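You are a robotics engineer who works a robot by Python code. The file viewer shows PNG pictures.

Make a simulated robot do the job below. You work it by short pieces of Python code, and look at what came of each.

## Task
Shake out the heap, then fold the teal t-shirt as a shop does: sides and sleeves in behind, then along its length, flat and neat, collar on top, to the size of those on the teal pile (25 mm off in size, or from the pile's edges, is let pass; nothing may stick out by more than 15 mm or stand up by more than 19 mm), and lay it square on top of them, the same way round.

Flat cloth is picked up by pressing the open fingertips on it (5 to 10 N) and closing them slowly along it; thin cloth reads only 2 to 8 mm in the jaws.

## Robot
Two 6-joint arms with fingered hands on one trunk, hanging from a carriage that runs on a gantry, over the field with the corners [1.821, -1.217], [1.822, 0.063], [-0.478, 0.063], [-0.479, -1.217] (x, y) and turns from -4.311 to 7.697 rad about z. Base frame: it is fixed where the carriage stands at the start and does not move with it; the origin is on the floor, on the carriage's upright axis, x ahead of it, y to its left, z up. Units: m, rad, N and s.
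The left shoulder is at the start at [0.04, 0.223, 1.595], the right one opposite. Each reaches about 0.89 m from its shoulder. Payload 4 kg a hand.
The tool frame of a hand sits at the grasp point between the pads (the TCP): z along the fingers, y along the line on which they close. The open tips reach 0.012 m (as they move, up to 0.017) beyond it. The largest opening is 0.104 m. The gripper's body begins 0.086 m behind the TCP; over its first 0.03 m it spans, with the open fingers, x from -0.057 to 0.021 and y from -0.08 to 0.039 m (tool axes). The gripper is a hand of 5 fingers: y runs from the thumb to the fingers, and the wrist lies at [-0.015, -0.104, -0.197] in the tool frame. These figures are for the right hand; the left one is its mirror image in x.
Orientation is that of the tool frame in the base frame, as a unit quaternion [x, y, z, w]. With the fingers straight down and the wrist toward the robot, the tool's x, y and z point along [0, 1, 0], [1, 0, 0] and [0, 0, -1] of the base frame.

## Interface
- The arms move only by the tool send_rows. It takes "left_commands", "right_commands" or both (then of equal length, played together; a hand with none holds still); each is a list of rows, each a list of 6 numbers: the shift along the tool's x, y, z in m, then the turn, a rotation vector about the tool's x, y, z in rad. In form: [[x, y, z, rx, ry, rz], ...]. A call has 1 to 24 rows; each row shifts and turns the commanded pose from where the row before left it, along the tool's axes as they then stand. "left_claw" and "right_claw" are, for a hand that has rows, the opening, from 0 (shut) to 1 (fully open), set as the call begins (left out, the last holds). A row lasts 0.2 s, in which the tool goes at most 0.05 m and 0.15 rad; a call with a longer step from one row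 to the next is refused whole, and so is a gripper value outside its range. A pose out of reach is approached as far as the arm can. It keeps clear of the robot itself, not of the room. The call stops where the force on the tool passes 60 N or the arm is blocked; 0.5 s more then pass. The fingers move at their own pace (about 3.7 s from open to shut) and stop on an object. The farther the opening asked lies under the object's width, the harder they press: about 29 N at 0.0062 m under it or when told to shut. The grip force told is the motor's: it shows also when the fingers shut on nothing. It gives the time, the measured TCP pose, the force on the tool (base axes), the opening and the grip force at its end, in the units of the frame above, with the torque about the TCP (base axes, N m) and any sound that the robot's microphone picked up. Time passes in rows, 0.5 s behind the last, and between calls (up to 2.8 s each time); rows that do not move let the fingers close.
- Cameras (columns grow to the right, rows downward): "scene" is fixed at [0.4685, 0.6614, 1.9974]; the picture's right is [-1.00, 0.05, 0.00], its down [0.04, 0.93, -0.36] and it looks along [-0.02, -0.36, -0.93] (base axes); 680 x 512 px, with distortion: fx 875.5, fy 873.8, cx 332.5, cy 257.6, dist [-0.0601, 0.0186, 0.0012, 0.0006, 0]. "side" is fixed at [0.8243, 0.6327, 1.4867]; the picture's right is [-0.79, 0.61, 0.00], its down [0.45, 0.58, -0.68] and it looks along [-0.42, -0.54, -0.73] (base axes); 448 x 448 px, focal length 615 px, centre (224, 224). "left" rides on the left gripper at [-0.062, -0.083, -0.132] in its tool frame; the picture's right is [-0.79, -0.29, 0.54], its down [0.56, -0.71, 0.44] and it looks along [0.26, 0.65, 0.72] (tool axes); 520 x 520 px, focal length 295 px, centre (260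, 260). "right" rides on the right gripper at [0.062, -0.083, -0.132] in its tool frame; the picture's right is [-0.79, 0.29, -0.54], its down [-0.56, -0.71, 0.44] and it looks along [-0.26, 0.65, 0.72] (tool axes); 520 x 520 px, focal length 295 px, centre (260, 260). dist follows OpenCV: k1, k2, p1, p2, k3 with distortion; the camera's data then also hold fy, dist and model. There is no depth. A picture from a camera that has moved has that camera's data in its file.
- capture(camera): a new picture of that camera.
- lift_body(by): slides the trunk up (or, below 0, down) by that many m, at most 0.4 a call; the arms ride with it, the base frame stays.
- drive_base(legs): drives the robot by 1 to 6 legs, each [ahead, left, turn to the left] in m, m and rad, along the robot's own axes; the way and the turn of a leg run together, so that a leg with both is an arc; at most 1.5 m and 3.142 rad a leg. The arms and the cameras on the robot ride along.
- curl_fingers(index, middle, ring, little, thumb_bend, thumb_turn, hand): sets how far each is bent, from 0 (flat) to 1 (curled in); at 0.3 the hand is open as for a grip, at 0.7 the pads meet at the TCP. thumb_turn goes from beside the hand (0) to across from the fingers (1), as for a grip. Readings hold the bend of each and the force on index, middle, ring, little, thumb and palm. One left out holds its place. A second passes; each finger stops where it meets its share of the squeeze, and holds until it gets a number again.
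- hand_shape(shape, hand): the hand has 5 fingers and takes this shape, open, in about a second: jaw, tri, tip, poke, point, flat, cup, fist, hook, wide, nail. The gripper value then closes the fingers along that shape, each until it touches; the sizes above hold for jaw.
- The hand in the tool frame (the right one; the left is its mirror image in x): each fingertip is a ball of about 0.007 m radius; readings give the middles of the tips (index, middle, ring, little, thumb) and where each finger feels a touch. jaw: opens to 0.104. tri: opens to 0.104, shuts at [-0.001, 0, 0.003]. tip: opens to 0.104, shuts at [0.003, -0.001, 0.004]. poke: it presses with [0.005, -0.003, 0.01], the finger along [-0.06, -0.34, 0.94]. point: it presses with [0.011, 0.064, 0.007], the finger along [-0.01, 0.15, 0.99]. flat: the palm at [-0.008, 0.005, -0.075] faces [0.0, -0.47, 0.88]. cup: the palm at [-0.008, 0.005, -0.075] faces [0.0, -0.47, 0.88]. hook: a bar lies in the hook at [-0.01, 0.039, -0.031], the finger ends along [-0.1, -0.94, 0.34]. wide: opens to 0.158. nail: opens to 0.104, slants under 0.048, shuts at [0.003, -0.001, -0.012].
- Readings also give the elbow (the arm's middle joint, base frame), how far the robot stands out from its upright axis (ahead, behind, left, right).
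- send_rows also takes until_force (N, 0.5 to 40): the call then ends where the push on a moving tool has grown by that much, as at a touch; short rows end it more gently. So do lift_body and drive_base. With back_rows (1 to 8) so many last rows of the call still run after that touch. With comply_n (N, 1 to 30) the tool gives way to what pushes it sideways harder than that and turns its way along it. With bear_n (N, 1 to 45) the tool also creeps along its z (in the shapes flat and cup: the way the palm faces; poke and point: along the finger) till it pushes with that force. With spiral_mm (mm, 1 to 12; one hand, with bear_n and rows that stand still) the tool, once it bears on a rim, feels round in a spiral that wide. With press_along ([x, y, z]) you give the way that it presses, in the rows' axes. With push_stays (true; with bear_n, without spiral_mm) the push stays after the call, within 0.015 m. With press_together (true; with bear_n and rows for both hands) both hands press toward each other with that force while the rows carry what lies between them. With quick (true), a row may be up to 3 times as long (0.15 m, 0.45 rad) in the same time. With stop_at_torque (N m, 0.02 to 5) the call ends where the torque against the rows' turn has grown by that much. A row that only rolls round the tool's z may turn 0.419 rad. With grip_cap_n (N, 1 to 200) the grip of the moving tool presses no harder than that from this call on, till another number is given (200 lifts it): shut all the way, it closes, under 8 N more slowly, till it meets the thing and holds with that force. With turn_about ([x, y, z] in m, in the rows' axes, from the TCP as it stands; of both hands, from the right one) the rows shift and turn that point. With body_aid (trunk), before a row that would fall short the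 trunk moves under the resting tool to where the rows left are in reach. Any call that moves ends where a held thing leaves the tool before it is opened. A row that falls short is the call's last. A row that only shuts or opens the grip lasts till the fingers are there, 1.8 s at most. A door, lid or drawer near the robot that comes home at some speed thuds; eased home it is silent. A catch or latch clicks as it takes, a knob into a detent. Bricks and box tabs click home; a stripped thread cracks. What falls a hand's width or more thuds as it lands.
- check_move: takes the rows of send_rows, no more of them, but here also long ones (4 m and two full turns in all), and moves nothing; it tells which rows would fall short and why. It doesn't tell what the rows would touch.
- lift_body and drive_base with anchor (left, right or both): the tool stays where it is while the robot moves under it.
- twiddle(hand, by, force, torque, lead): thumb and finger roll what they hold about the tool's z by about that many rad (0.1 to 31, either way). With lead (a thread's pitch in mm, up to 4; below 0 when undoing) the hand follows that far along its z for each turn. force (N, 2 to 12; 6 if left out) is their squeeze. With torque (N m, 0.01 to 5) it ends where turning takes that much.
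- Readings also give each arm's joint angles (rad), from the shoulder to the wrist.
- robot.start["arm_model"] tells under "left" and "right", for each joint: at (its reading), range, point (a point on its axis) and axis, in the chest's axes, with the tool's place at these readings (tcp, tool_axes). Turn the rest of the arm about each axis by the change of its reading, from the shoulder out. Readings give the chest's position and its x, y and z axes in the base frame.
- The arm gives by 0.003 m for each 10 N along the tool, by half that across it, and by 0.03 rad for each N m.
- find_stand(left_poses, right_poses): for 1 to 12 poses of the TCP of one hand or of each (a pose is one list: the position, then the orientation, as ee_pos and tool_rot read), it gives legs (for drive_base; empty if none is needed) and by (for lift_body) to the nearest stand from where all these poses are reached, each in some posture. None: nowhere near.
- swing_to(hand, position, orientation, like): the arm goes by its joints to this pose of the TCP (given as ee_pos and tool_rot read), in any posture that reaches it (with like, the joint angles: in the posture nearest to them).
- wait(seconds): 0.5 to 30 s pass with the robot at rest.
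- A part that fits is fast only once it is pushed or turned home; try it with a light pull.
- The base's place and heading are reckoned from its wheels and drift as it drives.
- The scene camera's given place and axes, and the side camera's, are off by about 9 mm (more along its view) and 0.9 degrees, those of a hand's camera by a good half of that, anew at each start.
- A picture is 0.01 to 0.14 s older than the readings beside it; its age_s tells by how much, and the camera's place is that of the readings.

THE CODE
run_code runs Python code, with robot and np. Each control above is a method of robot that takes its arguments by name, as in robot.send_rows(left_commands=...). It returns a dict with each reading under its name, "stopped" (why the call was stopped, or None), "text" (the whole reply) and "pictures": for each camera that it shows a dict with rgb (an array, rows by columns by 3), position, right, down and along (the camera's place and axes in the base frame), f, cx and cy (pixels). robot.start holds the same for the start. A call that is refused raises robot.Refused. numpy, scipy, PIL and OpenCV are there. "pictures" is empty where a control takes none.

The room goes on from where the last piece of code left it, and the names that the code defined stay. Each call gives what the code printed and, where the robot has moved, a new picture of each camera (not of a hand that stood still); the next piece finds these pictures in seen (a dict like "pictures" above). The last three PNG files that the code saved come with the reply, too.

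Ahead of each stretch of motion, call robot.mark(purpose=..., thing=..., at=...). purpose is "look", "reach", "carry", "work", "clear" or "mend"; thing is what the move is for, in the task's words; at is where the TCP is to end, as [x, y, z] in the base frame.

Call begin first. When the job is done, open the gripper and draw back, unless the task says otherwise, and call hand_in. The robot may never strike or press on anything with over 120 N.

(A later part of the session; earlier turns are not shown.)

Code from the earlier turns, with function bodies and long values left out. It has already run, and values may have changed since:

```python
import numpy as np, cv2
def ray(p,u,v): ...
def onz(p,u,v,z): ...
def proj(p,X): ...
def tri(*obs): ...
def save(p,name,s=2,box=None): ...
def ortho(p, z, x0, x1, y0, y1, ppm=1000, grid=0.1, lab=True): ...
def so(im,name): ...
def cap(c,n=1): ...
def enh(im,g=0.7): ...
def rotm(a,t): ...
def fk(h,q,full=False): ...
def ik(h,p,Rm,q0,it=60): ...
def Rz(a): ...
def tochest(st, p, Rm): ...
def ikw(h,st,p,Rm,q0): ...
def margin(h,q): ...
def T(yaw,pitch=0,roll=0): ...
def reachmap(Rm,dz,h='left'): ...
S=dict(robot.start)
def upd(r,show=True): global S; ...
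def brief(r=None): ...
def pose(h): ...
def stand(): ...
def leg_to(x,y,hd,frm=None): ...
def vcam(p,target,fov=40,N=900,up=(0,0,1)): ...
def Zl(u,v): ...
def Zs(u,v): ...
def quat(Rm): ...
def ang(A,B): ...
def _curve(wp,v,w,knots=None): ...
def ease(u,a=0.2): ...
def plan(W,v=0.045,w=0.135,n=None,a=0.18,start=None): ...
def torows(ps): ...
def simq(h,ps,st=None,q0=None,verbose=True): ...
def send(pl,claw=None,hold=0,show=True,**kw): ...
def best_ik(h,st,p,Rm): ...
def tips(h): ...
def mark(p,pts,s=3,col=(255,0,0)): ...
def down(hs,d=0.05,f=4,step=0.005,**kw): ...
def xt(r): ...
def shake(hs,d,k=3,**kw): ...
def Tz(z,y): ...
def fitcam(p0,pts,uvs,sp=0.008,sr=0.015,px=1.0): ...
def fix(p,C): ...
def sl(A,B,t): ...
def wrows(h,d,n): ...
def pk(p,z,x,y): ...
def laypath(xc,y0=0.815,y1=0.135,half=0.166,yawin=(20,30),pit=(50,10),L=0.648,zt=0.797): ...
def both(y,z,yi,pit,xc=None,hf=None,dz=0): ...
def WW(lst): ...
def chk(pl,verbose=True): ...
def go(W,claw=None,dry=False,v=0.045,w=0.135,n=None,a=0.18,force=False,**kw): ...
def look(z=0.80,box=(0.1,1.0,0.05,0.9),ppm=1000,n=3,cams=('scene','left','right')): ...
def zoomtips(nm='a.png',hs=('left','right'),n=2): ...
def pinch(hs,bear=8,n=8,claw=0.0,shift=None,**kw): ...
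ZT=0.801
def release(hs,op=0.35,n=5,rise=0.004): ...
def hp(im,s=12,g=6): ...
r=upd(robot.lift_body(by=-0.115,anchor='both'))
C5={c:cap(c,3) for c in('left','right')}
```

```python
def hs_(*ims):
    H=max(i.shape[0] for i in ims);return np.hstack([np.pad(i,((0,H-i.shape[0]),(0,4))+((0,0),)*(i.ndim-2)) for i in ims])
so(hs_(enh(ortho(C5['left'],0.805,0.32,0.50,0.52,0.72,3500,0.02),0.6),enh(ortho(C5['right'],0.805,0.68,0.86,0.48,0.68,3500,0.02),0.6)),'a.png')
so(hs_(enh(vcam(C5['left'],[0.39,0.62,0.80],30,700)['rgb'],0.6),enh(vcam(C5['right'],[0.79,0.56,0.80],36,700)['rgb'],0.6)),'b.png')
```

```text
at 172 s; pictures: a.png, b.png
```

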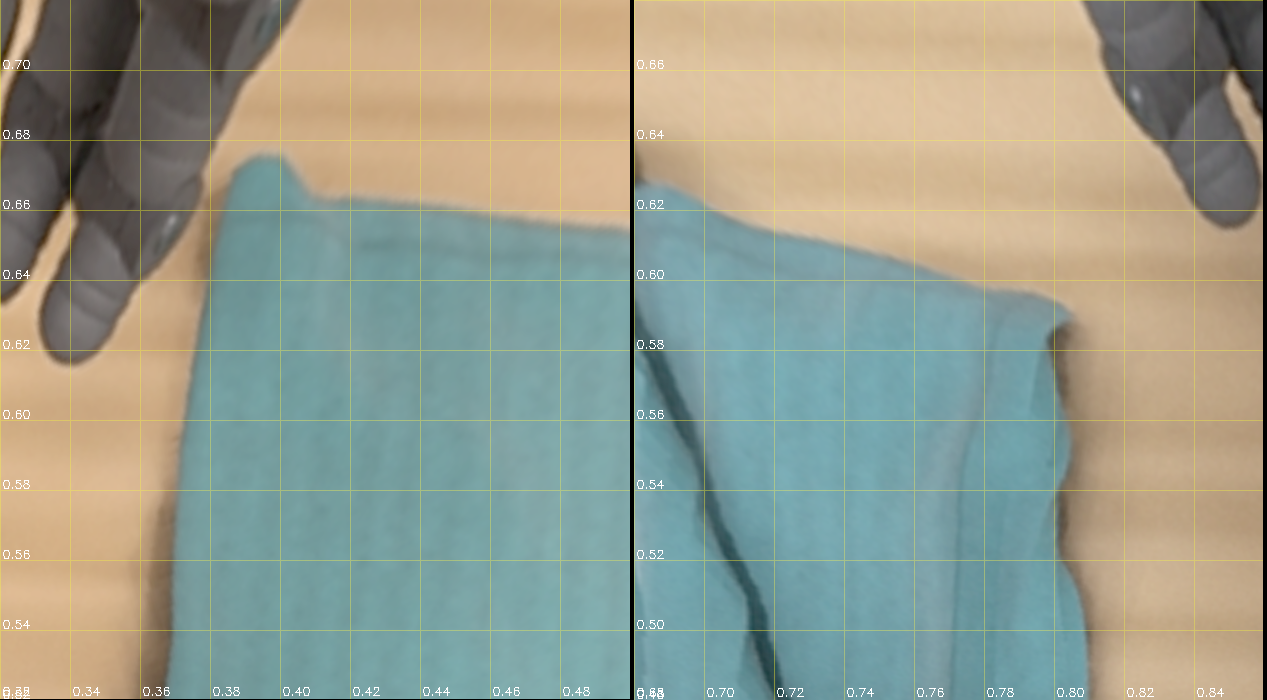

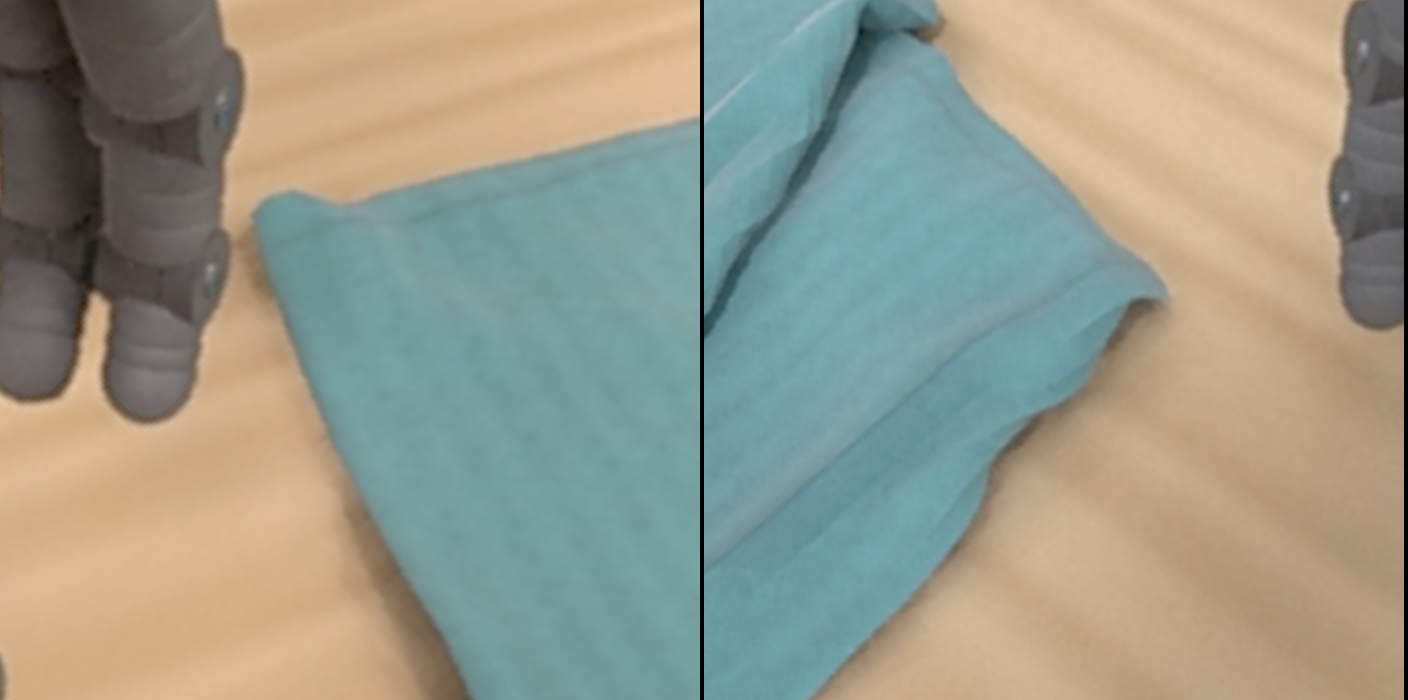

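```python
def edge_pinch(G,op=0.3,bear=8,keep=0.014,via=None,v=0.035,zc=None):
    """G: {hand:(xy of TCP, R)}; down, press, close with the hand shifting toward the fingers"""
    W={}
    for h,(xy,Rm) in G.items():
        t=Rm@np.array([0,-(0.0065+0.052*op),0.003]);tf=Rm@np.array([0,(0.0065+0.052*op),0.004])
        z=(zc[h] if zc else ZT)+0.0085-min(t[2],tf[2])+0.002
        W[h]=(via[h] if via else [])+[(np.r_[xy,z+0.035],Rm),(np.r_[xy,z],Rm)]
    go(W,claw={h:op for h in G},v=v,a=0.25,show=False)
    hs=list(G);pinch(hs,bear,1,claw=None)
    a={}
    for h in hs:
        Rm=pose(h)[1];d=Rm[:,1].copy();d[2]=0;d*=(keep[h] if isinstance(keep,dict) else keep)/np.linalg.norm(d)
        n=int(round(op*17));a[h+'_commands']=wrows(h,d,n)+[[0.]*6]*3;a[h+'_claw']=0.0
    pa=np.mean([pose(h)[1].T@np.array([0,0,-1.]) for h in hs],0);pa/=np.linalg.norm(pa)
    r=upd(robot.send_rows(**a,bear_n=bear,press_along=[float(x) for x in pa]));xt(r)
    for h in hs:
        f=np.array(S[h+'_fingertips']);print(h,'ff',S[h+'_finger forces'],'tip y (i,m,t)',f[[0,1,4],1],'z',tips(h)[[0,1,4],2])
robot.mark(purpose='reach',thing='hem corners of the teal t-shirt',at=[0.39,0.645,0.813])
edge_pinch({'left':([0.390,0.644],T(14,5)),'right':([0.791,0.574],T(164,6))},op=0.32)
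zoomtips()
```

```text
left rows 10 err 0.0001 margin 0.32 maxdq 0.13 q_end [ 0.6   0.08  0.    1.21  0.78 -1.61 -1.25]
right rows 10 err 0.0002 margin 0.29 maxdq 0.11 q_end [ 0.36  0.18  0.    1.57  0.9  -1.66 -1.12]
t 175.8 stopped None base [0.575, 0.0522, 1.567] chest z 1.2634
  left [0.3905, 0.6445, 0.8143] F [-0.1, -0.8, 3.4] w 0.0346 ff 0.0 q [0.607, 0.073, 0.0, 1.197, 0.773, -1.602, -1.251]
  right [0.7903, 0.5748, 0.8149] F [1.1, -1.3, 3.4] w 0.033 ff 0.0 q [0.36, 0.183, 0.0, 1.573, 0.901, -1.653, -1.122]
left ff [0.0, 0.0, 0.0, 0.1, 3.1, 0.0] tip y (i,m,t) [ 0.0237  0.0236 -0.025 ] z [0.8126 0.813  0.8092]
right ff [0.1, 0.0, 0.0, 0.0, 3.7, 0.0] tip y (i,m,t) [ 0.0239  0.0239 -0.0236] z [0.8136 0.8134 0.8098]
t 177.9 stopped None base [0.575, 0.0522, 1.567] chest z 1.2633
  left [0.4037, 0.6491, 0.8143] F [-2.0, -1.0, 8.0] w 0.0 ff 29.0 q [0.62, 0.045, 0.0, 1.18, 0.745, -1.59, -1.248]
  right [0.7763, 0.5795, 0.8134] F [1.8, -2.2, 5.5] w 0.0 ff 29.0 q [0.37, 0.145, 0.0, 1.559, 0.862, -1.651, -1.127]
left ff [0.0, 0.0, 0.0, 0.1, 4.1, 0.0] tip y (i,m,t) [ 0.0031  0.003  -0.0092] z [0.8109 0.8102 0.8095]
right ff [0.0, 0.0, 0.1, 0.0, 3.8, 0.0] tip y (i,m,t) [ 0.002   0.004  -0.0083] z [0.8095 0.8097 0.8102]
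at 179 s; pictures: scene, right, left, side, a.png
```

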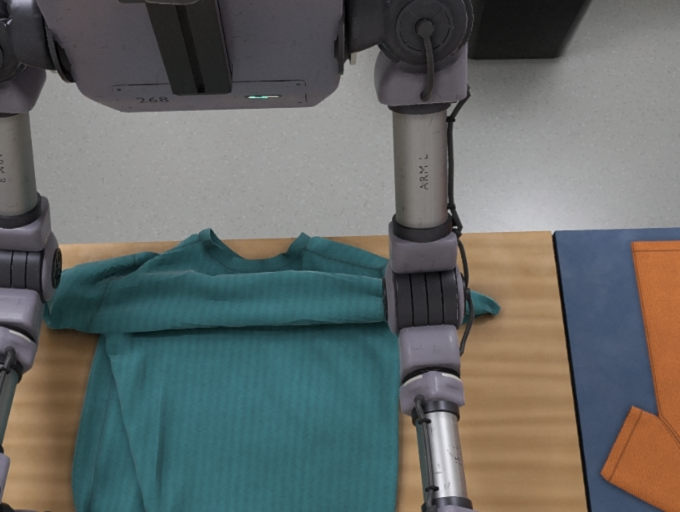

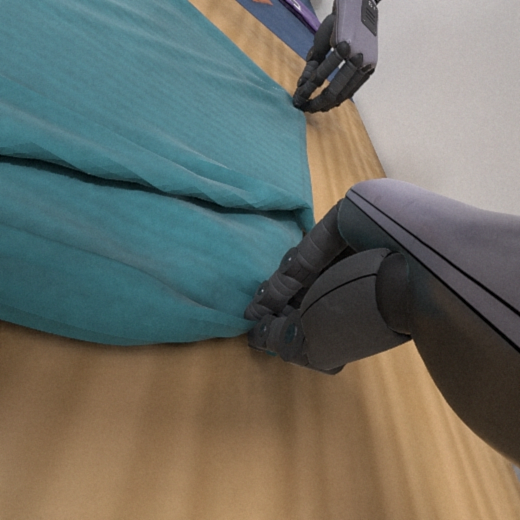

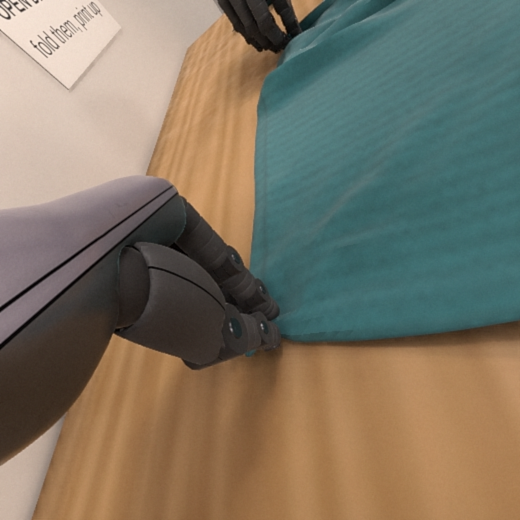

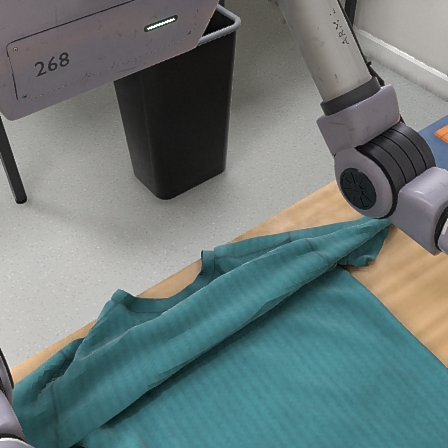

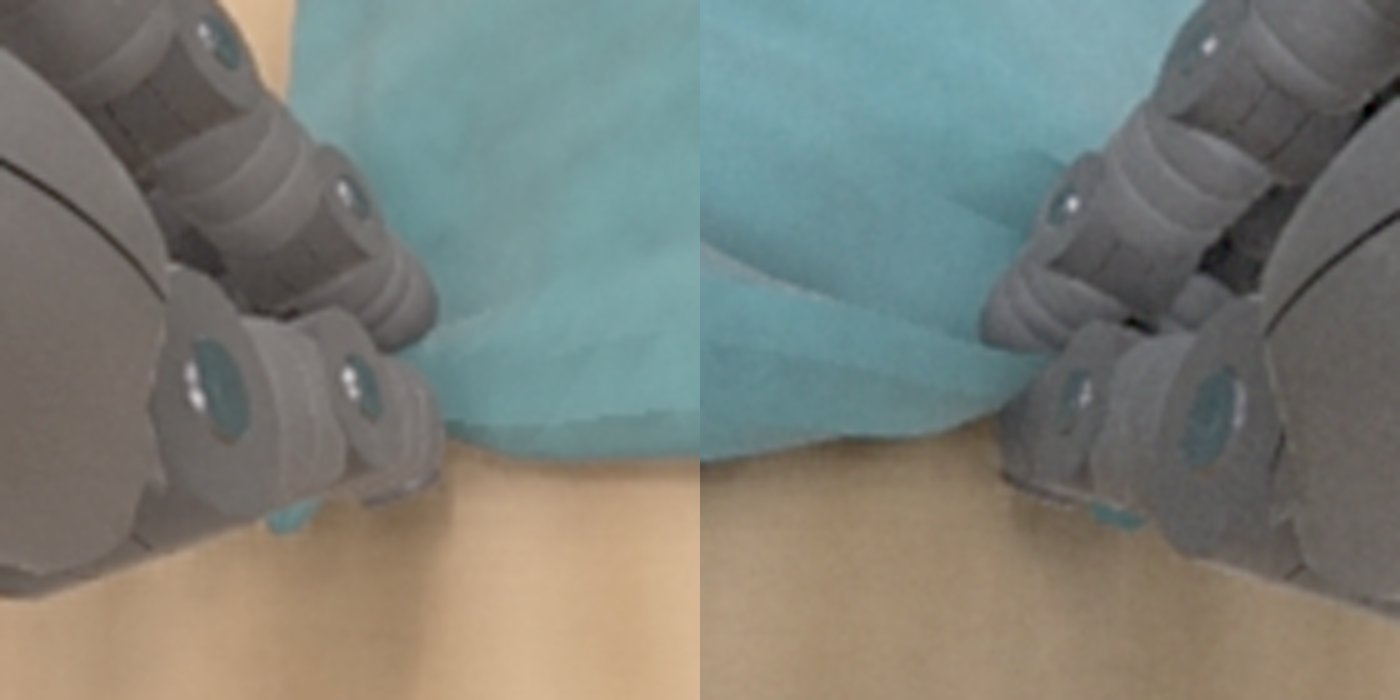

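```python
robot.mark(purpose='work',thing='draw the hem of the teal t-shirt out flat',at=[0.33,0.78,0.82])
go({'left':[([0.395,0.648,0.85],T(18,6)),([0.352,0.655,0.93],T(35,12))],'right':[([0.776,0.59,0.85],T(160,7)),([0.762,0.65,0.93],T(145,12))]},v=0.025)
r=upd(robot.send_rows(left_commands=wrows('left',[-0.035,0,0],8),right_commands=wrows('right',[0.035,0,0],8),until_force=2.0));xt(r)
```

```text
left rows 7 err 0.0002 margin 0.37 maxdq 0.09 q_end [ 0.52  0.22  0.    1.63  0.89 -1.56 -0.74]
right rows 7 err 0.0001 margin 0.34 maxdq 0.08 q_end [ 0.51  0.11  0.    1.67  0.78 -1.59 -0.73]
  >> ["left joints allow a turn about the tool's z of: [0.873, -2.793]", "right joints allow a turn about the tool's z of: [1.047, -0.873]"]
t 181.2 stopped None base [0.575, 0.0522, 1.567] chest z 1.2633
  left [0.3515, 0.6534, 0.9261] F [0.1, 0.0, -0.2] w 0.0 ff 28.9 q [0.524, 0.22, 0.0, 1.62, 0.89, -1.557, -0.75]
  right [0.762, 0.6484, 0.9267] F [0.5, -0.6, -1.2] w 0.0 ff 28.9 q [0.508, 0.117, 0.0, 1.667, 0.785, -1.585, -0.731]
t 183.5 stopped None base [0.575, 0.0522, 1.567] chest z 1.2633
  left [0.3167, 0.6539, 0.926] F [1.6, -0.4, -0.1] w 0.0 ff 29.4 q [0.532, 0.311, 0.0, 1.58, 0.983, -1.539, -0.777]
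  right [0.7967, 0.6489, 0.9258] F [-1.4, -0.6, -1.3] w 0.0 ff 28.9 q [0.51, 0.215, 0.0, 1.642, 0.883, -1.562, -0.744]
at 184 s; pictures: scene, right, left, side
```

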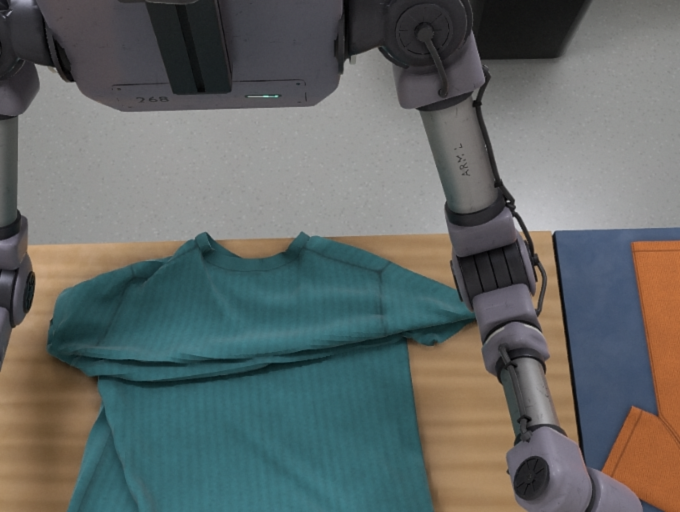

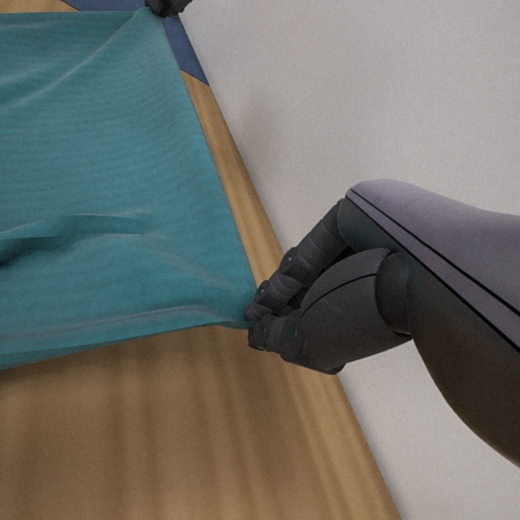

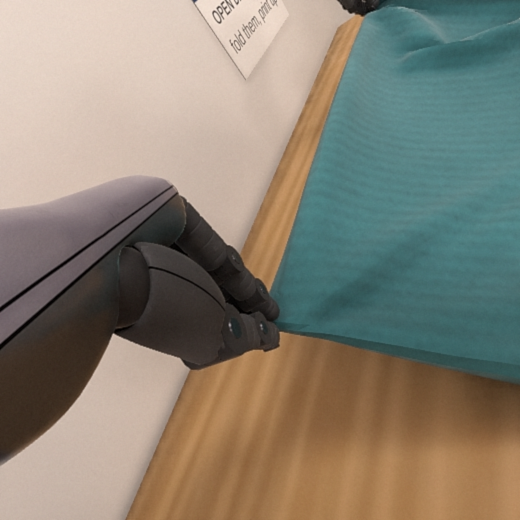

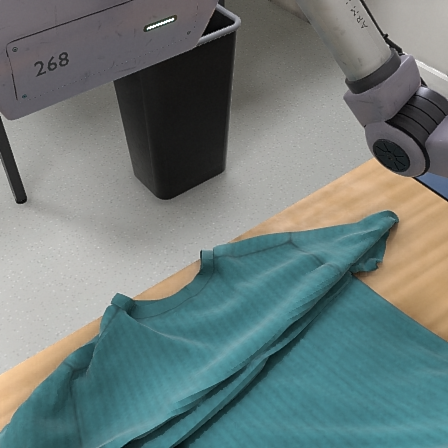

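```python
xc=0.557;hf=0.238
st=stand()
for y,z,yi,pit in [(0.55,1.22,40,45),(0.52,1.22,50,45),(0.50,1.23,60,45),(0.48,1.23,70,45),(0.48,1.23,80,35),(0.52,1.22,60,60)]:
    l,r_=both(y,z,yi,pit,xc=xc,hf=hf)
    print(y,z,yi,pit,[q.round(2) for q in best_ik('left',st,*l)][:1],[q.round(2) for q in best_ik('right',st,*r_)][:1])
Wu=WW([(0.58,1.06,58,28),(0.50,1.23,62,45)])
pl=go(Wu,dry=True,v=0.035)
Wd=WW([(0.56,1.15,55,38),(0.67,1.0,42,28),(0.755,0.88,33,22),(0.785,0.83,30,20)])
pl2=plan(Wd,v=0.03,start={h:pl[h][-1] for h in pl})
for h in pl2: simq(h,pl[h]+pl2[h][1:])
```

```text
0.55 1.22 40 45 [array([-0.14,  1.59,  0.  ,  2.17, -0.19,  0.09,  1.69])] [array([ 0.34,  0.89,  0.  ,  2.45,  1.11, -0.9 ,  0.22])]
0.52 1.22 50 45 [] [array([ 0.17,  1.41,  0.  ,  2.43,  1.59, -0.37,  0.  ])]
0.5 1.23 60 45 [array([ 0.09,  1.36,  0.  ,  1.97, -0.58,  0.72,  1.99])] [array([ 0.3 ,  1.46,  0.  ,  2.31,  2.28, -0.51, -0.56])]
0.48 1.23 70 45 [array([-0.09,  1.57,  0.  ,  1.98, -0.15,  0.81,  1.59])] [array([ 0.37,  1.37,  0.  ,  2.21,  2.47, -0.75, -0.74])]
0.48 1.23 80 35 [array([ 0.6 ,  1.16,  0.  ,  2.03,  2.33, -1.28, -0.62])] [array([ 0.64,  1.  ,  0.  ,  2.12,  2.17, -1.3 , -0.46])]
0.52 1.22 60 60 [array([-0.26,  1.55,  0.  ,  2.11,  0.42,  0.6 ,  0.97])] [array([ 0.21,  1.35,  0.  ,  2.18,  2.73, -0.46, -1.13])]
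left rows 12 err 0.0168 margin 0.00 maxdq 0.35 q_end [ 0.21  1.69  0.    2.11  2.86 -0.6  -1.14]
right rows 12 err 0.0001 margin 0.22 maxdq 0.19 q_end [ 0.33  1.39  0.    2.29  2.26 -0.59 -0.56]
left rows 31 err 0.0168 margin 0.00 maxdq 0.35 q_end [ 0.72  0.15  0.    0.91  0.8  -0.87 -0.85]
right rows 31 err 0.0002 margin 0.22 maxdq 0.20 q_end [ 0.71  0.07  0.    0.94  0.7  -0.85 -0.8 ]
at 184 s; pictures: scene, side
```

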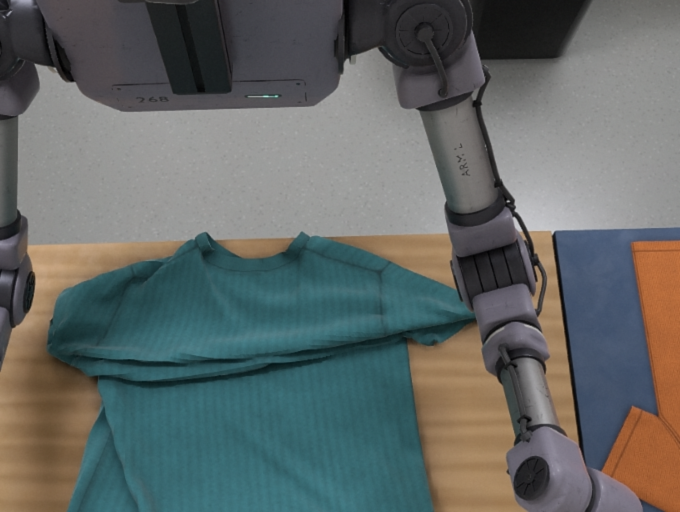

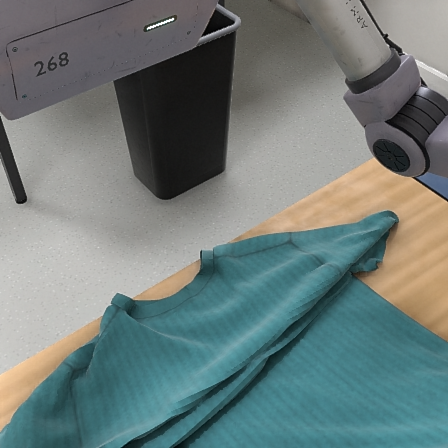

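```python
res=[]
for yi in (50,60,70,80):
  for pit in (10,20,30):
    Wu=WW([(0.59,1.06,(55+yi)/2,(12+pit)/2),(0.51,1.22,yi,pit)])
    pl=plan(Wu,v=0.035);a=[simq(h,pl[h],verbose=False) for h in pl]
    print(yi,pit,[(round(x[0],4),round(x[1],2),round(x[2],2)) for x in a],a[0][3].round(2))
```

```text
50 10 [(np.float64(0.0002), np.float64(0.15), np.float64(0.11)), (np.float64(0.0121), np.float64(0.0), np.float64(0.11))] [ 0.83  0.74  0.    2.26  1.51 -1.86  0.15]
50 20 [(np.float64(0.0002), np.float64(0.2), np.float64(0.12)), (np.float64(0.0002), np.float64(0.15), np.float64(0.11))] [ 0.64  1.02  0.    2.32  1.61 -1.39  0.09]
50 30 [(np.float64(0.0001), np.float64(0.16), np.float64(0.21)), (np.float64(0.0001), np.float64(0.1), np.float64(0.13))] [ 0.33  1.51  0.    2.35  1.84 -0.68 -0.08]
60 10 [(np.float64(0.0002), np.float64(0.15), np.float64(0.1)), (np.float64(0.0002), np.float64(0.01), np.float64(0.1))] [ 0.85  0.74  0.    2.18  1.64 -1.86 -0.  ]
60 20 [(np.float64(0.0001), np.float64(0.3), np.float64(0.11)), (np.float64(0.0002), np.float64(0.25), np.float64(0.1))] [ 0.7   0.97  0.    2.21  1.76 -1.47 -0.1 ]
60 30 [(np.float64(0.0001), np.float64(0.29), np.float64(0.14)), (np.float64(0.0), np.float64(0.21), np.float64(0.11))] [ 0.5   1.25  0.    2.23  1.96 -1.02 -0.27]
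70 10 [(np.float64(0.0002), np.float64(0.09), np.float64(0.1)), (np.float64(0.0002), np.float64(0.0), np.float64(0.11))] [ 0.89  0.71  0.    2.09  1.74 -1.91 -0.14]
70 20 [(np.float64(0.0001), np.float64(0.36), np.float64(0.11)), (np.float64(0.0002), np.float64(0.27), np.float64(0.11))] [ 0.76  0.89  0.    2.1   1.87 -1.6  -0.25]
70 30 [(np.float64(0.0001), np.float64(0.42), np.float64(0.12)), (np.float64(0.0001), np.float64(0.34), np.float64(0.12))] [ 0.62  1.07  0.    2.1   2.04 -1.28 -0.4 ]
80 10 [(np.float64(0.0002), np.float64(0.01), np.float64(0.11)), (np.float64(0.0173), np.float64(0.0), np.float64(0.12))] [ 0.93  0.66  0.    1.99  1.83 -1.99 -0.26]
80 20 [(np.float64(0.0001), np.float64(0.26), np.float64(0.12)), (np.float64(0.0001), np.float64(0.22), np.float64(0.12))] [ 0.83  0.81  0.    1.98  1.95 -1.74 -0.37]
80 30 [(np.float64(0.0001), np.float64(0.41), np.float64(0.13)), (np.float64(0.0001), np.float64(0.35), np.float64(0.13))] [ 0.72  0.93  0.    1.97  2.1  -1.51 -0.5 ]
at 184 s; pictures: none, as the robot has not moved
```

```python
Wu=WW([(0.585,1.06,60,20),(0.50,1.225,68,28)])
go(Wu,v=0.03,a=0.3)
C6={c:cap(c) for c in('left','right')}
```

```text
left rows 15 err 0.0001 margin 0.36 maxdq 0.11 q_end [ 0.61  1.13  0.    2.15  2.03 -1.25 -0.35]
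right rows 15 err 0.0002 margin 0.29 maxdq 0.10 q_end [ 0.67  0.92  0.    2.22  1.86 -1.36 -0.19]
  >> ["left joints allow a turn about the tool's z of: [0.873, -1.047]", "right joints allow a turn about the tool's z of: [0.873, -0.873]"]
t 187.3 stopped None base [0.575, 0.0522, 1.567] chest z 1.2633
  left [0.3194, 0.4989, 1.2247] F [0.9, -0.1, -0.2] w 0.0 ff 28.5 q [0.618, 1.121, 0.0, 2.155, 2.019, -1.253, -0.337]
  right [0.795, 0.4999, 1.2252] F [-0.1, -0.5, -2.6] w 0.0 ff 29.3 q [0.668, 0.937, 0.0, 2.227, 1.859, -1.351, -0.19]
at 188 s; pictures: scene, right, left, side
```

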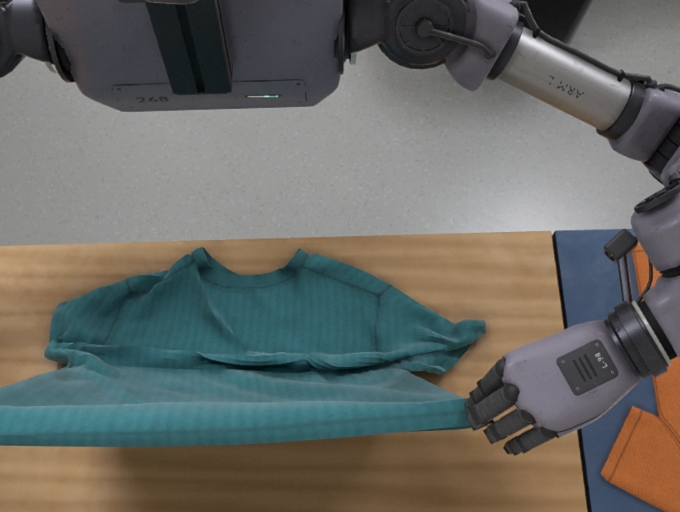

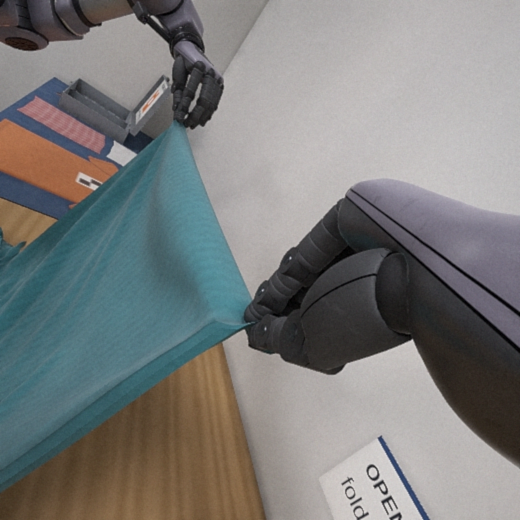

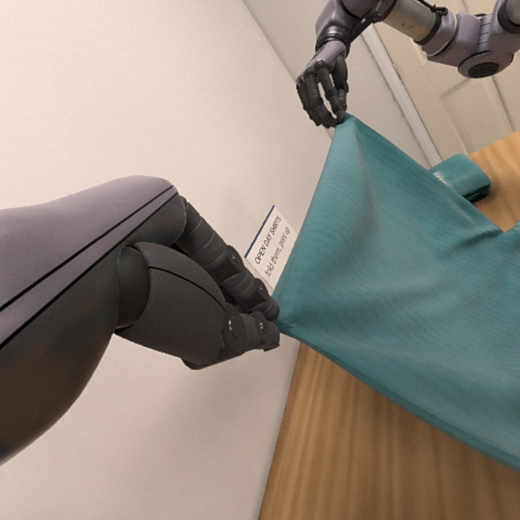

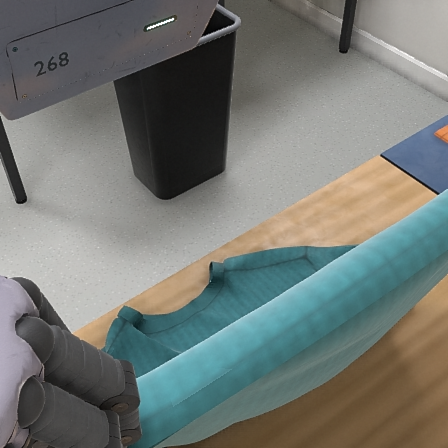

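```python
robot.mark(purpose='work',thing='shake the teal t-shirt out by its hem',at=[0.319,0.50,1.55])
r=upd(robot.lift_body(by=0.33));xt(r)
```

```text
t 192.3 stopped None base [0.575, 0.0522, 1.567] chest z 1.5905
  left [0.3197, 0.4988, 1.5541] F [0.7, 0.1, -0.4] w 0.0 ff 28.8 q [0.627, 1.115, 0.0, 2.155, 2.018, -1.26, -0.33]
  right [0.7946, 0.4999, 1.5543] F [-0.4, -0.5, -2.0] w 0.0 ff 29.3 q [0.675, 0.934, 0.0, 2.225, 1.859, -1.356, -0.185]
at 193 s; pictures: scene, right, left, side
```

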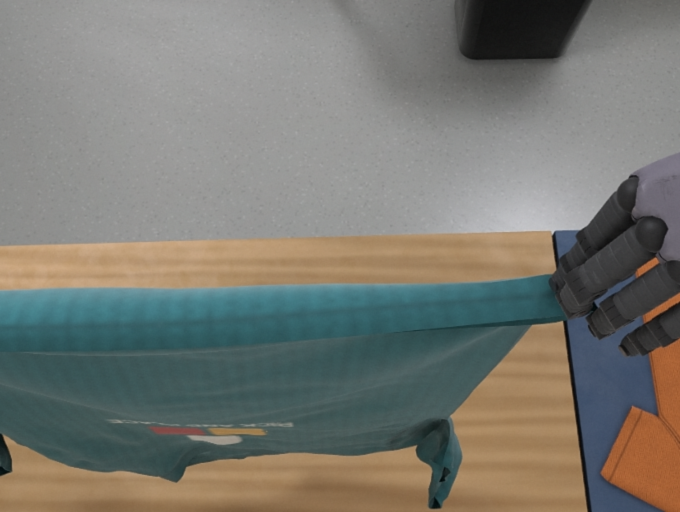

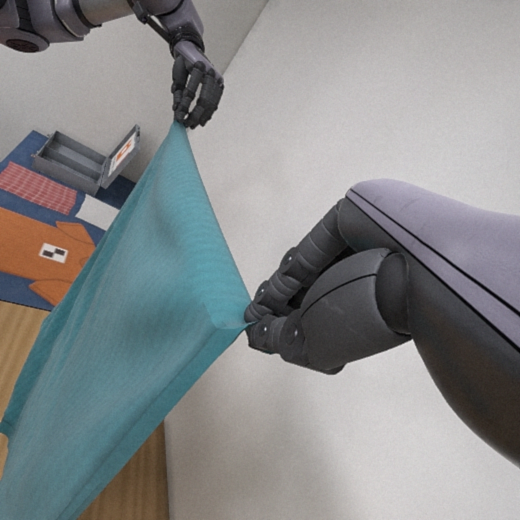

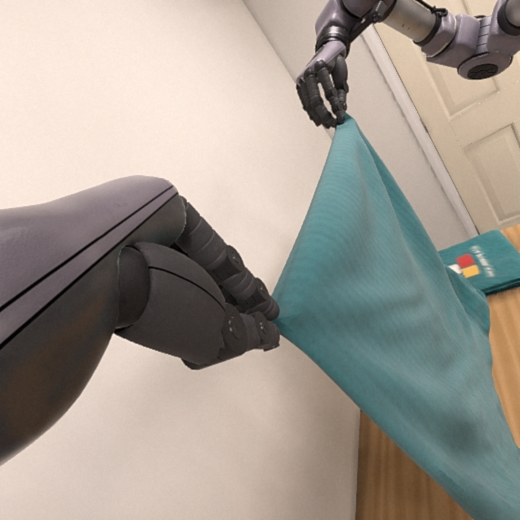

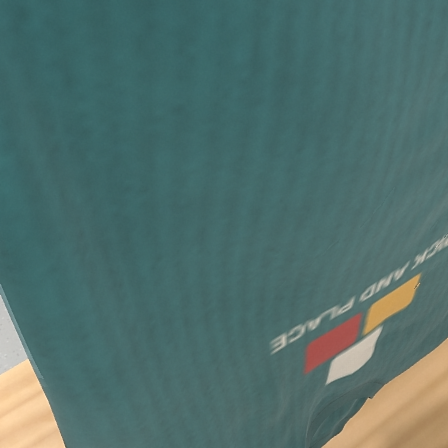

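```python
robot.mark(purpose='carry',thing='teal t-shirt to the front of the table',at=[0.319,0.10,1.554])
r=upd(robot.drive_base(legs=[leg_to(0.562,-0.35,np.pi/2)]));xt(r)
robot.mark(purpose='work',thing='shake the teal t-shirt out by its hem',at=[0.31,0.10,1.554])
shake(['left','right'],[0,0.0,-0.09],2)
r=upd(robot.wait(seconds=2.0),False)
E1={c:cap(c) for c in('scene','side')}
save(enh(E1['scene']['rgb'],0.6),'a.png',1.7)
```

```text
t 195.5 stopped None base [0.5627, -0.3581, 1.573] chest z 1.5906
  left [0.3066, 0.0888, 1.554] F [0.7, -0.2, -0.4] w 0.0 ff 29.1 q [0.627, 1.117, 0.0, 2.155, 2.018, -1.258, -0.33]
  right [0.7816, 0.0898, 1.5543] F [-0.3, -1.5, -3.1] w 0.0 ff 29.2 q [0.675, 0.934, 0.0, 2.227, 1.859, -1.356, -0.185]
t 198.6 stopped None base [0.5627, -0.3583, 1.573] chest z 1.5906
  left [0.3066, 0.09, 1.5543] F [0.7, 0.0, -0.2] w 0.0 ff 29.3 q [0.628, 1.114, 0.0, 2.154, 2.016, -1.262, -0.328]
  right [0.7814, 0.0914, 1.5542] F [-0.3, -0.6, -2.1] w 0.0 ff 29.0 q [0.677, 0.929, 0.0, 2.224, 1.855, -1.36, -0.185]
at 201 s; pictures: scene, right, left, side, a.png
```

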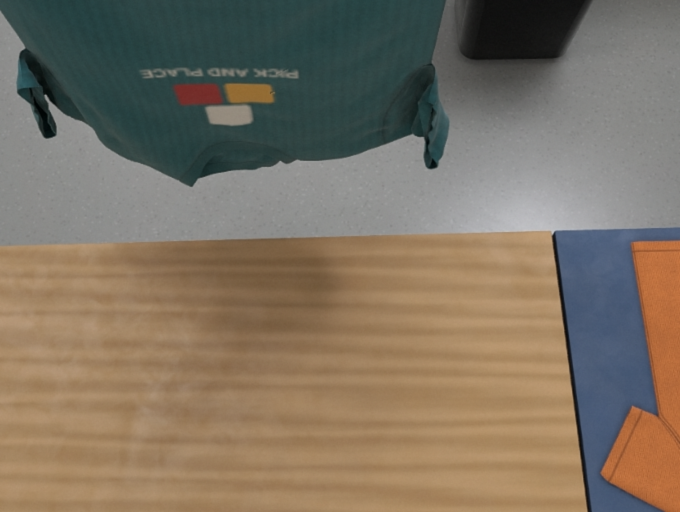

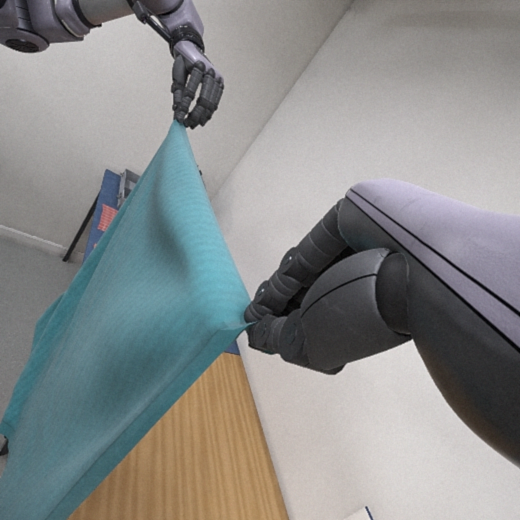

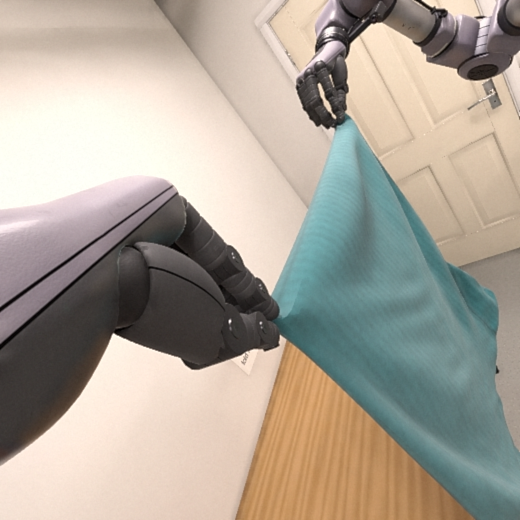

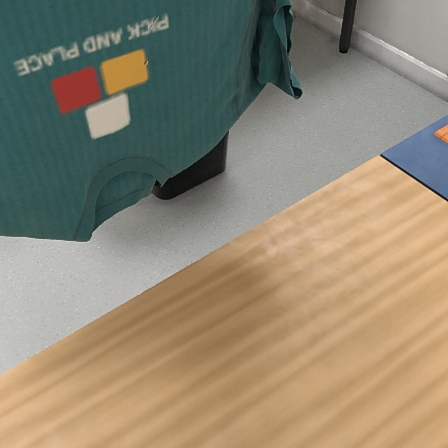

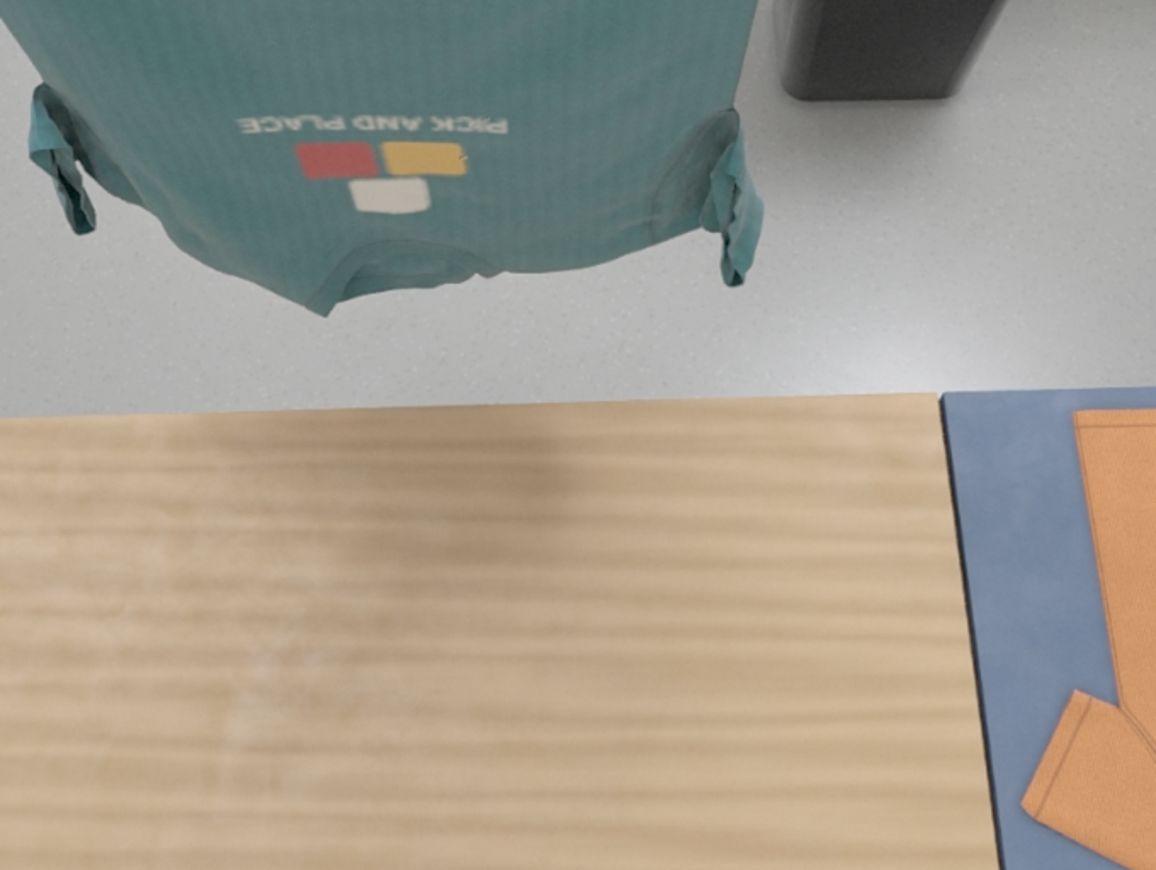

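```python
robot.mark(purpose='work',thing='lay the teal t-shirt out face down',at=[0.32,0.775,0.82])
r=upd(robot.lift_body(by=-0.33),False);xt(r)
xc=0.555;hf=0.238
go(WW([(0.11,1.05,58,20),(0.17,0.92,46,15),(0.30,0.865,36,16)]),v=0.035,a=0.25)
```

```text
left rows 18 err 0.0001 margin 0.25 maxdq 0.14 q_end [ 0.51  0.17  0.    1.42  0.72 -1.18 -0.67]
right rows 18 err 0.0001 margin 0.22 maxdq 0.13 q_end [ 0.5   0.14  0.    1.43  0.68 -1.18 -0.66]
  >> ["left joints allow a turn about the tool's z of: [1.047, -2.967]", "right joints allow a turn about the tool's z of: [2.967, -1.047]"]
t 210.5 stopped None base [0.5628, -0.3583, 1.573] chest z 1.2607
  left [0.3167, 0.3007, 0.8646] F [1.3, -0.8, -0.2] w 0.0 ff 28.5 q [0.506, 0.173, 0.0, 1.412, 0.719, -1.173, -0.675]
  right [0.7927, 0.3013, 0.8649] F [-1.2, -1.0, -1.0] w 0.0 ff 29.3 q [0.504, 0.136, 0.0, 1.421, 0.681, -1.176, -0.665]
at 211 s; pictures: scene, right, left, side
```

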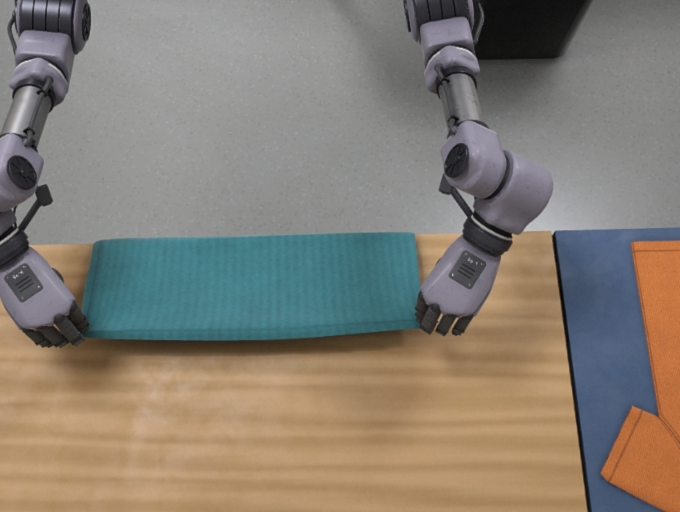

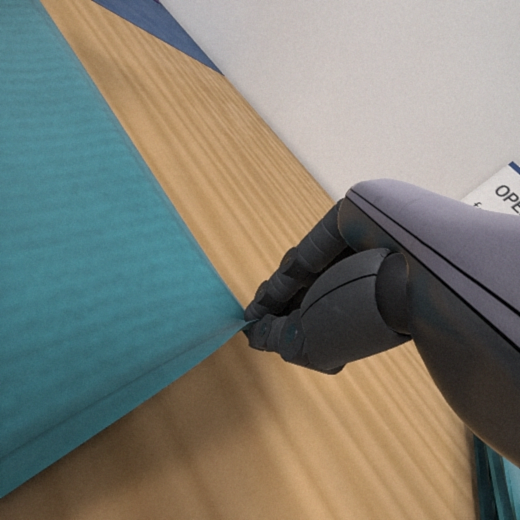

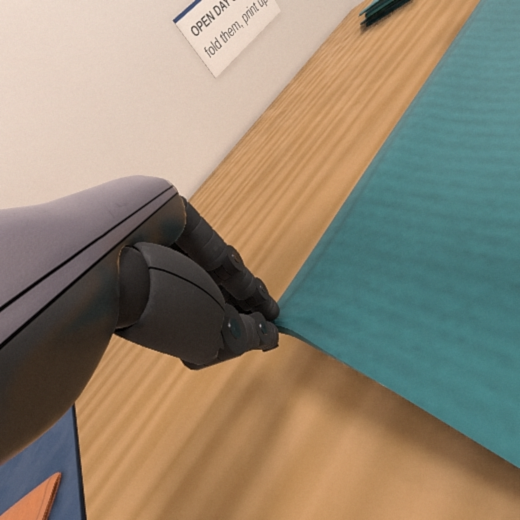

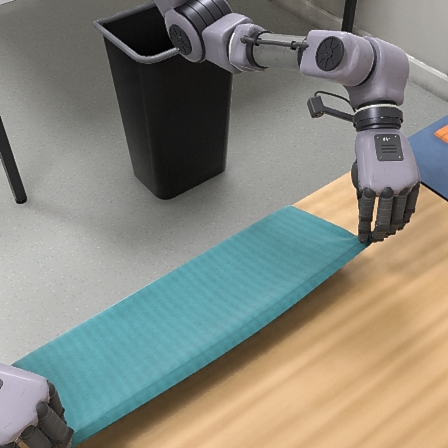

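```python
if abs(pose('left')[0][1]-0.30)<0.01 and not S['stopped']:
    b=S['robot x, y, heading']
    r=upd(robot.drive_base(legs=[leg_to(b[0],0.05,np.pi/2)]));xt(r)
    E2=look(0.805,ppm=1200,n=1,cams=('scene',))
```

```text
t 215.6 stopped None base [0.5653, 0.0561, 1.568] chest z 1.2607
  left [0.3222, 0.7123, 0.8649] F [1.0, 0.1, -0.1] w 0.0 ff 29.3 q [0.506, 0.173, 0.0, 1.414, 0.719, -1.173, -0.675]
  right [0.7981, 0.7099, 0.8649] F [-0.9, -0.4, -1.1] w 0.0 ff 29.4 q [0.503, 0.136, 0.0, 1.422, 0.681, -1.175, -0.663]
at 216 s; pictures: scene, right, left, side, a.png
```

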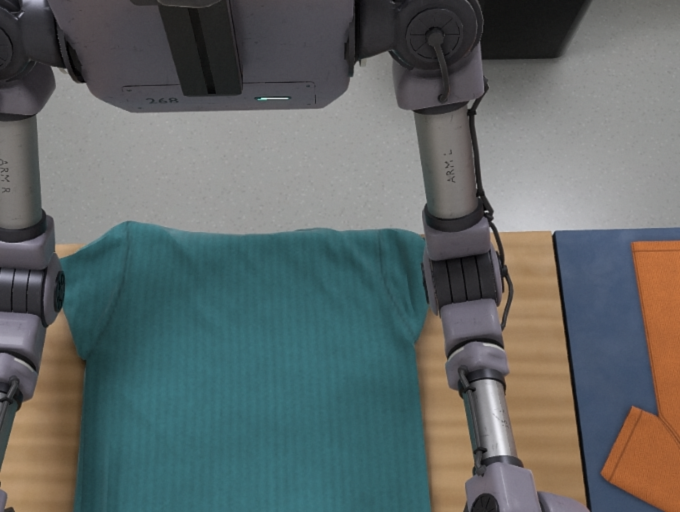

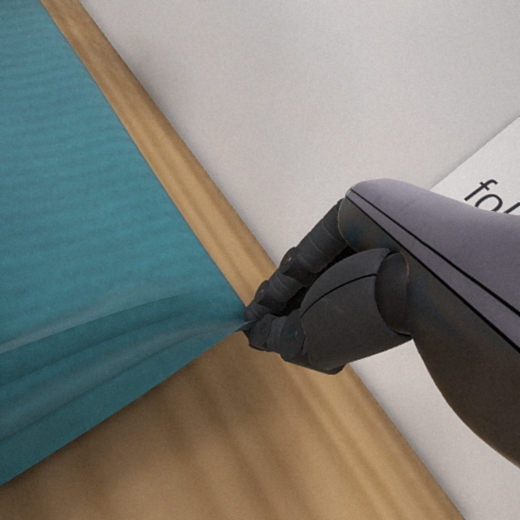

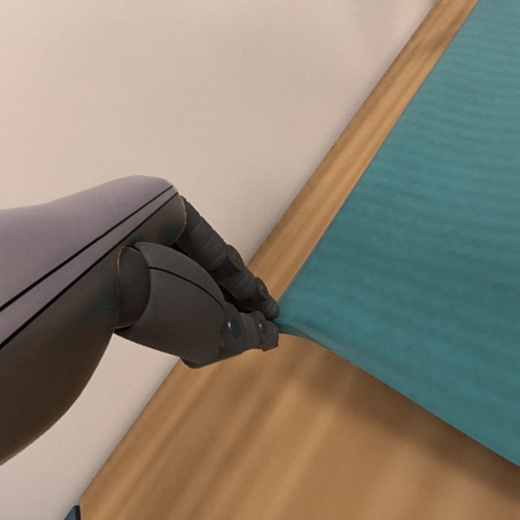

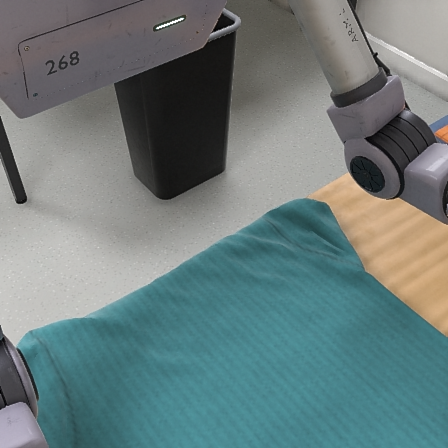

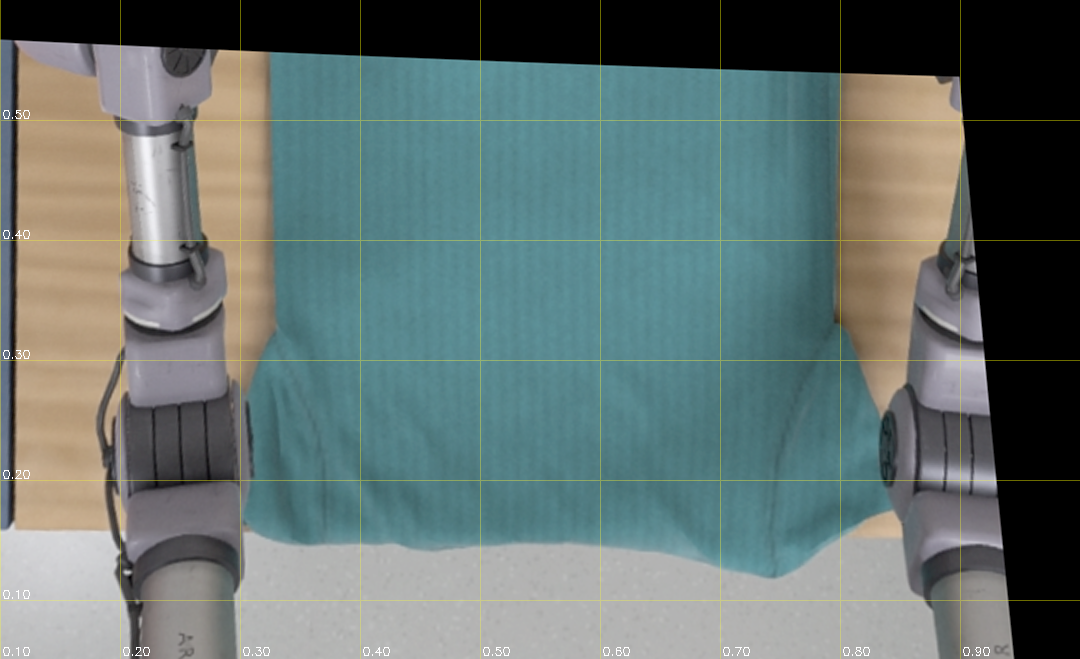

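```python
xc=0.560;hf=0.237
go(WW([(0.755,0.84,36,12),(0.776,0.818,36,8)]),v=0.016,a=0.3)
robot.mark(purpose='clear',thing='hem of the teal t-shirt',at=[0.28,0.60,0.99])
pL,RL=pose('left');pR,RR=pose('right')
# open with the fingers staying put, so that they do not push the corners inward
a={'left_commands':wrows('left',-0.012*RL[:,1]*[1,1,0]+[0,0,0.008],5),'right_commands':wrows('right',-0.012*RR[:,1]*[1,1,0]+[0,0,0.008],5)}
r=upd(robot.send_rows(**a,left_claw=0.33,right_claw=0.33),False)
pL,RL=pose('left');pR,RR=pose('right')
go({'left':[(pL+[0,0,0.05],RL),([0.24,0.62,1.0],T(45,5))],'right':[(pR+[0,0,0.05],RR),([0.88,0.62,1.0],T(135,5))]},v=0.04)
E3=look(0.805,ppm=1200,n=2)
```

```text
left rows 7 err 0.0001 margin 0.50 maxdq 0.16 q_end [ 0.86  0.09  0.    0.71  0.63 -1.   -0.87]
right rows 7 err 0.0001 margin 0.48 maxdq 0.16 q_end [ 0.86  0.07  0.    0.71  0.61 -1.   -0.86]
  >> ["left joints allow a turn about the tool's z of: [0.175, -1.745]", "right joints allow a turn about the tool's z of: [1.745, -0.175]"]
t 218.8 stopped None base [0.5654, 0.0564, 1.568] chest z 1.2606
  left [0.3236, 0.7759, 0.8184] F [0.7, -0.5, 0.9] w 0.0 ff 28.9 q [0.86, 0.099, 0.0, 0.717, 0.635, -1.011, -0.866]
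  right [0.7969, 0.7756, 0.8182] F [-1.2, -0.4, 0.2] w 0.0 ff 28.9 q [0.86, 0.07, 0.0, 0.719, 0.606, -0.997, -0.852]
left rows 9 err 0.0001 margin 0.33 maxdq 0.16 q_end [ 0.53  0.5   0.    1.81  1.   -1.67 -0.45]
right rows 9 err 0.0001 margin 0.31 maxdq 0.16 q_end [ 0.54  0.46  0.    1.82  0.97 -1.69 -0.45]
  >> ["left joints allow a turn about the tool's z of: [0.698, -2.269]", "right joints allow a turn about the tool's z of: [2.269, -0.698]"]
t 222.5 stopped None base [0.5654, 0.0565, 1.568] chest z 1.2607
  left [0.2404, 0.6196, 1.0] F [-0.4, 0.2, 0.4] w 0.0326 ff 0.0 q [0.524, 0.51, 0.0, 1.82, 1.002, -1.662, -0.449]
  right [0.8803, 0.621, 1.0001] F [0.3, -0.1, -0.7] w 0.0346 ff 0.0 q [0.552, 0.454, 0.0, 1.805, 0.963, -1.702, -0.463]
at 222 s; pictures: scene, right, left, side, a.png, b.png, c.png
```

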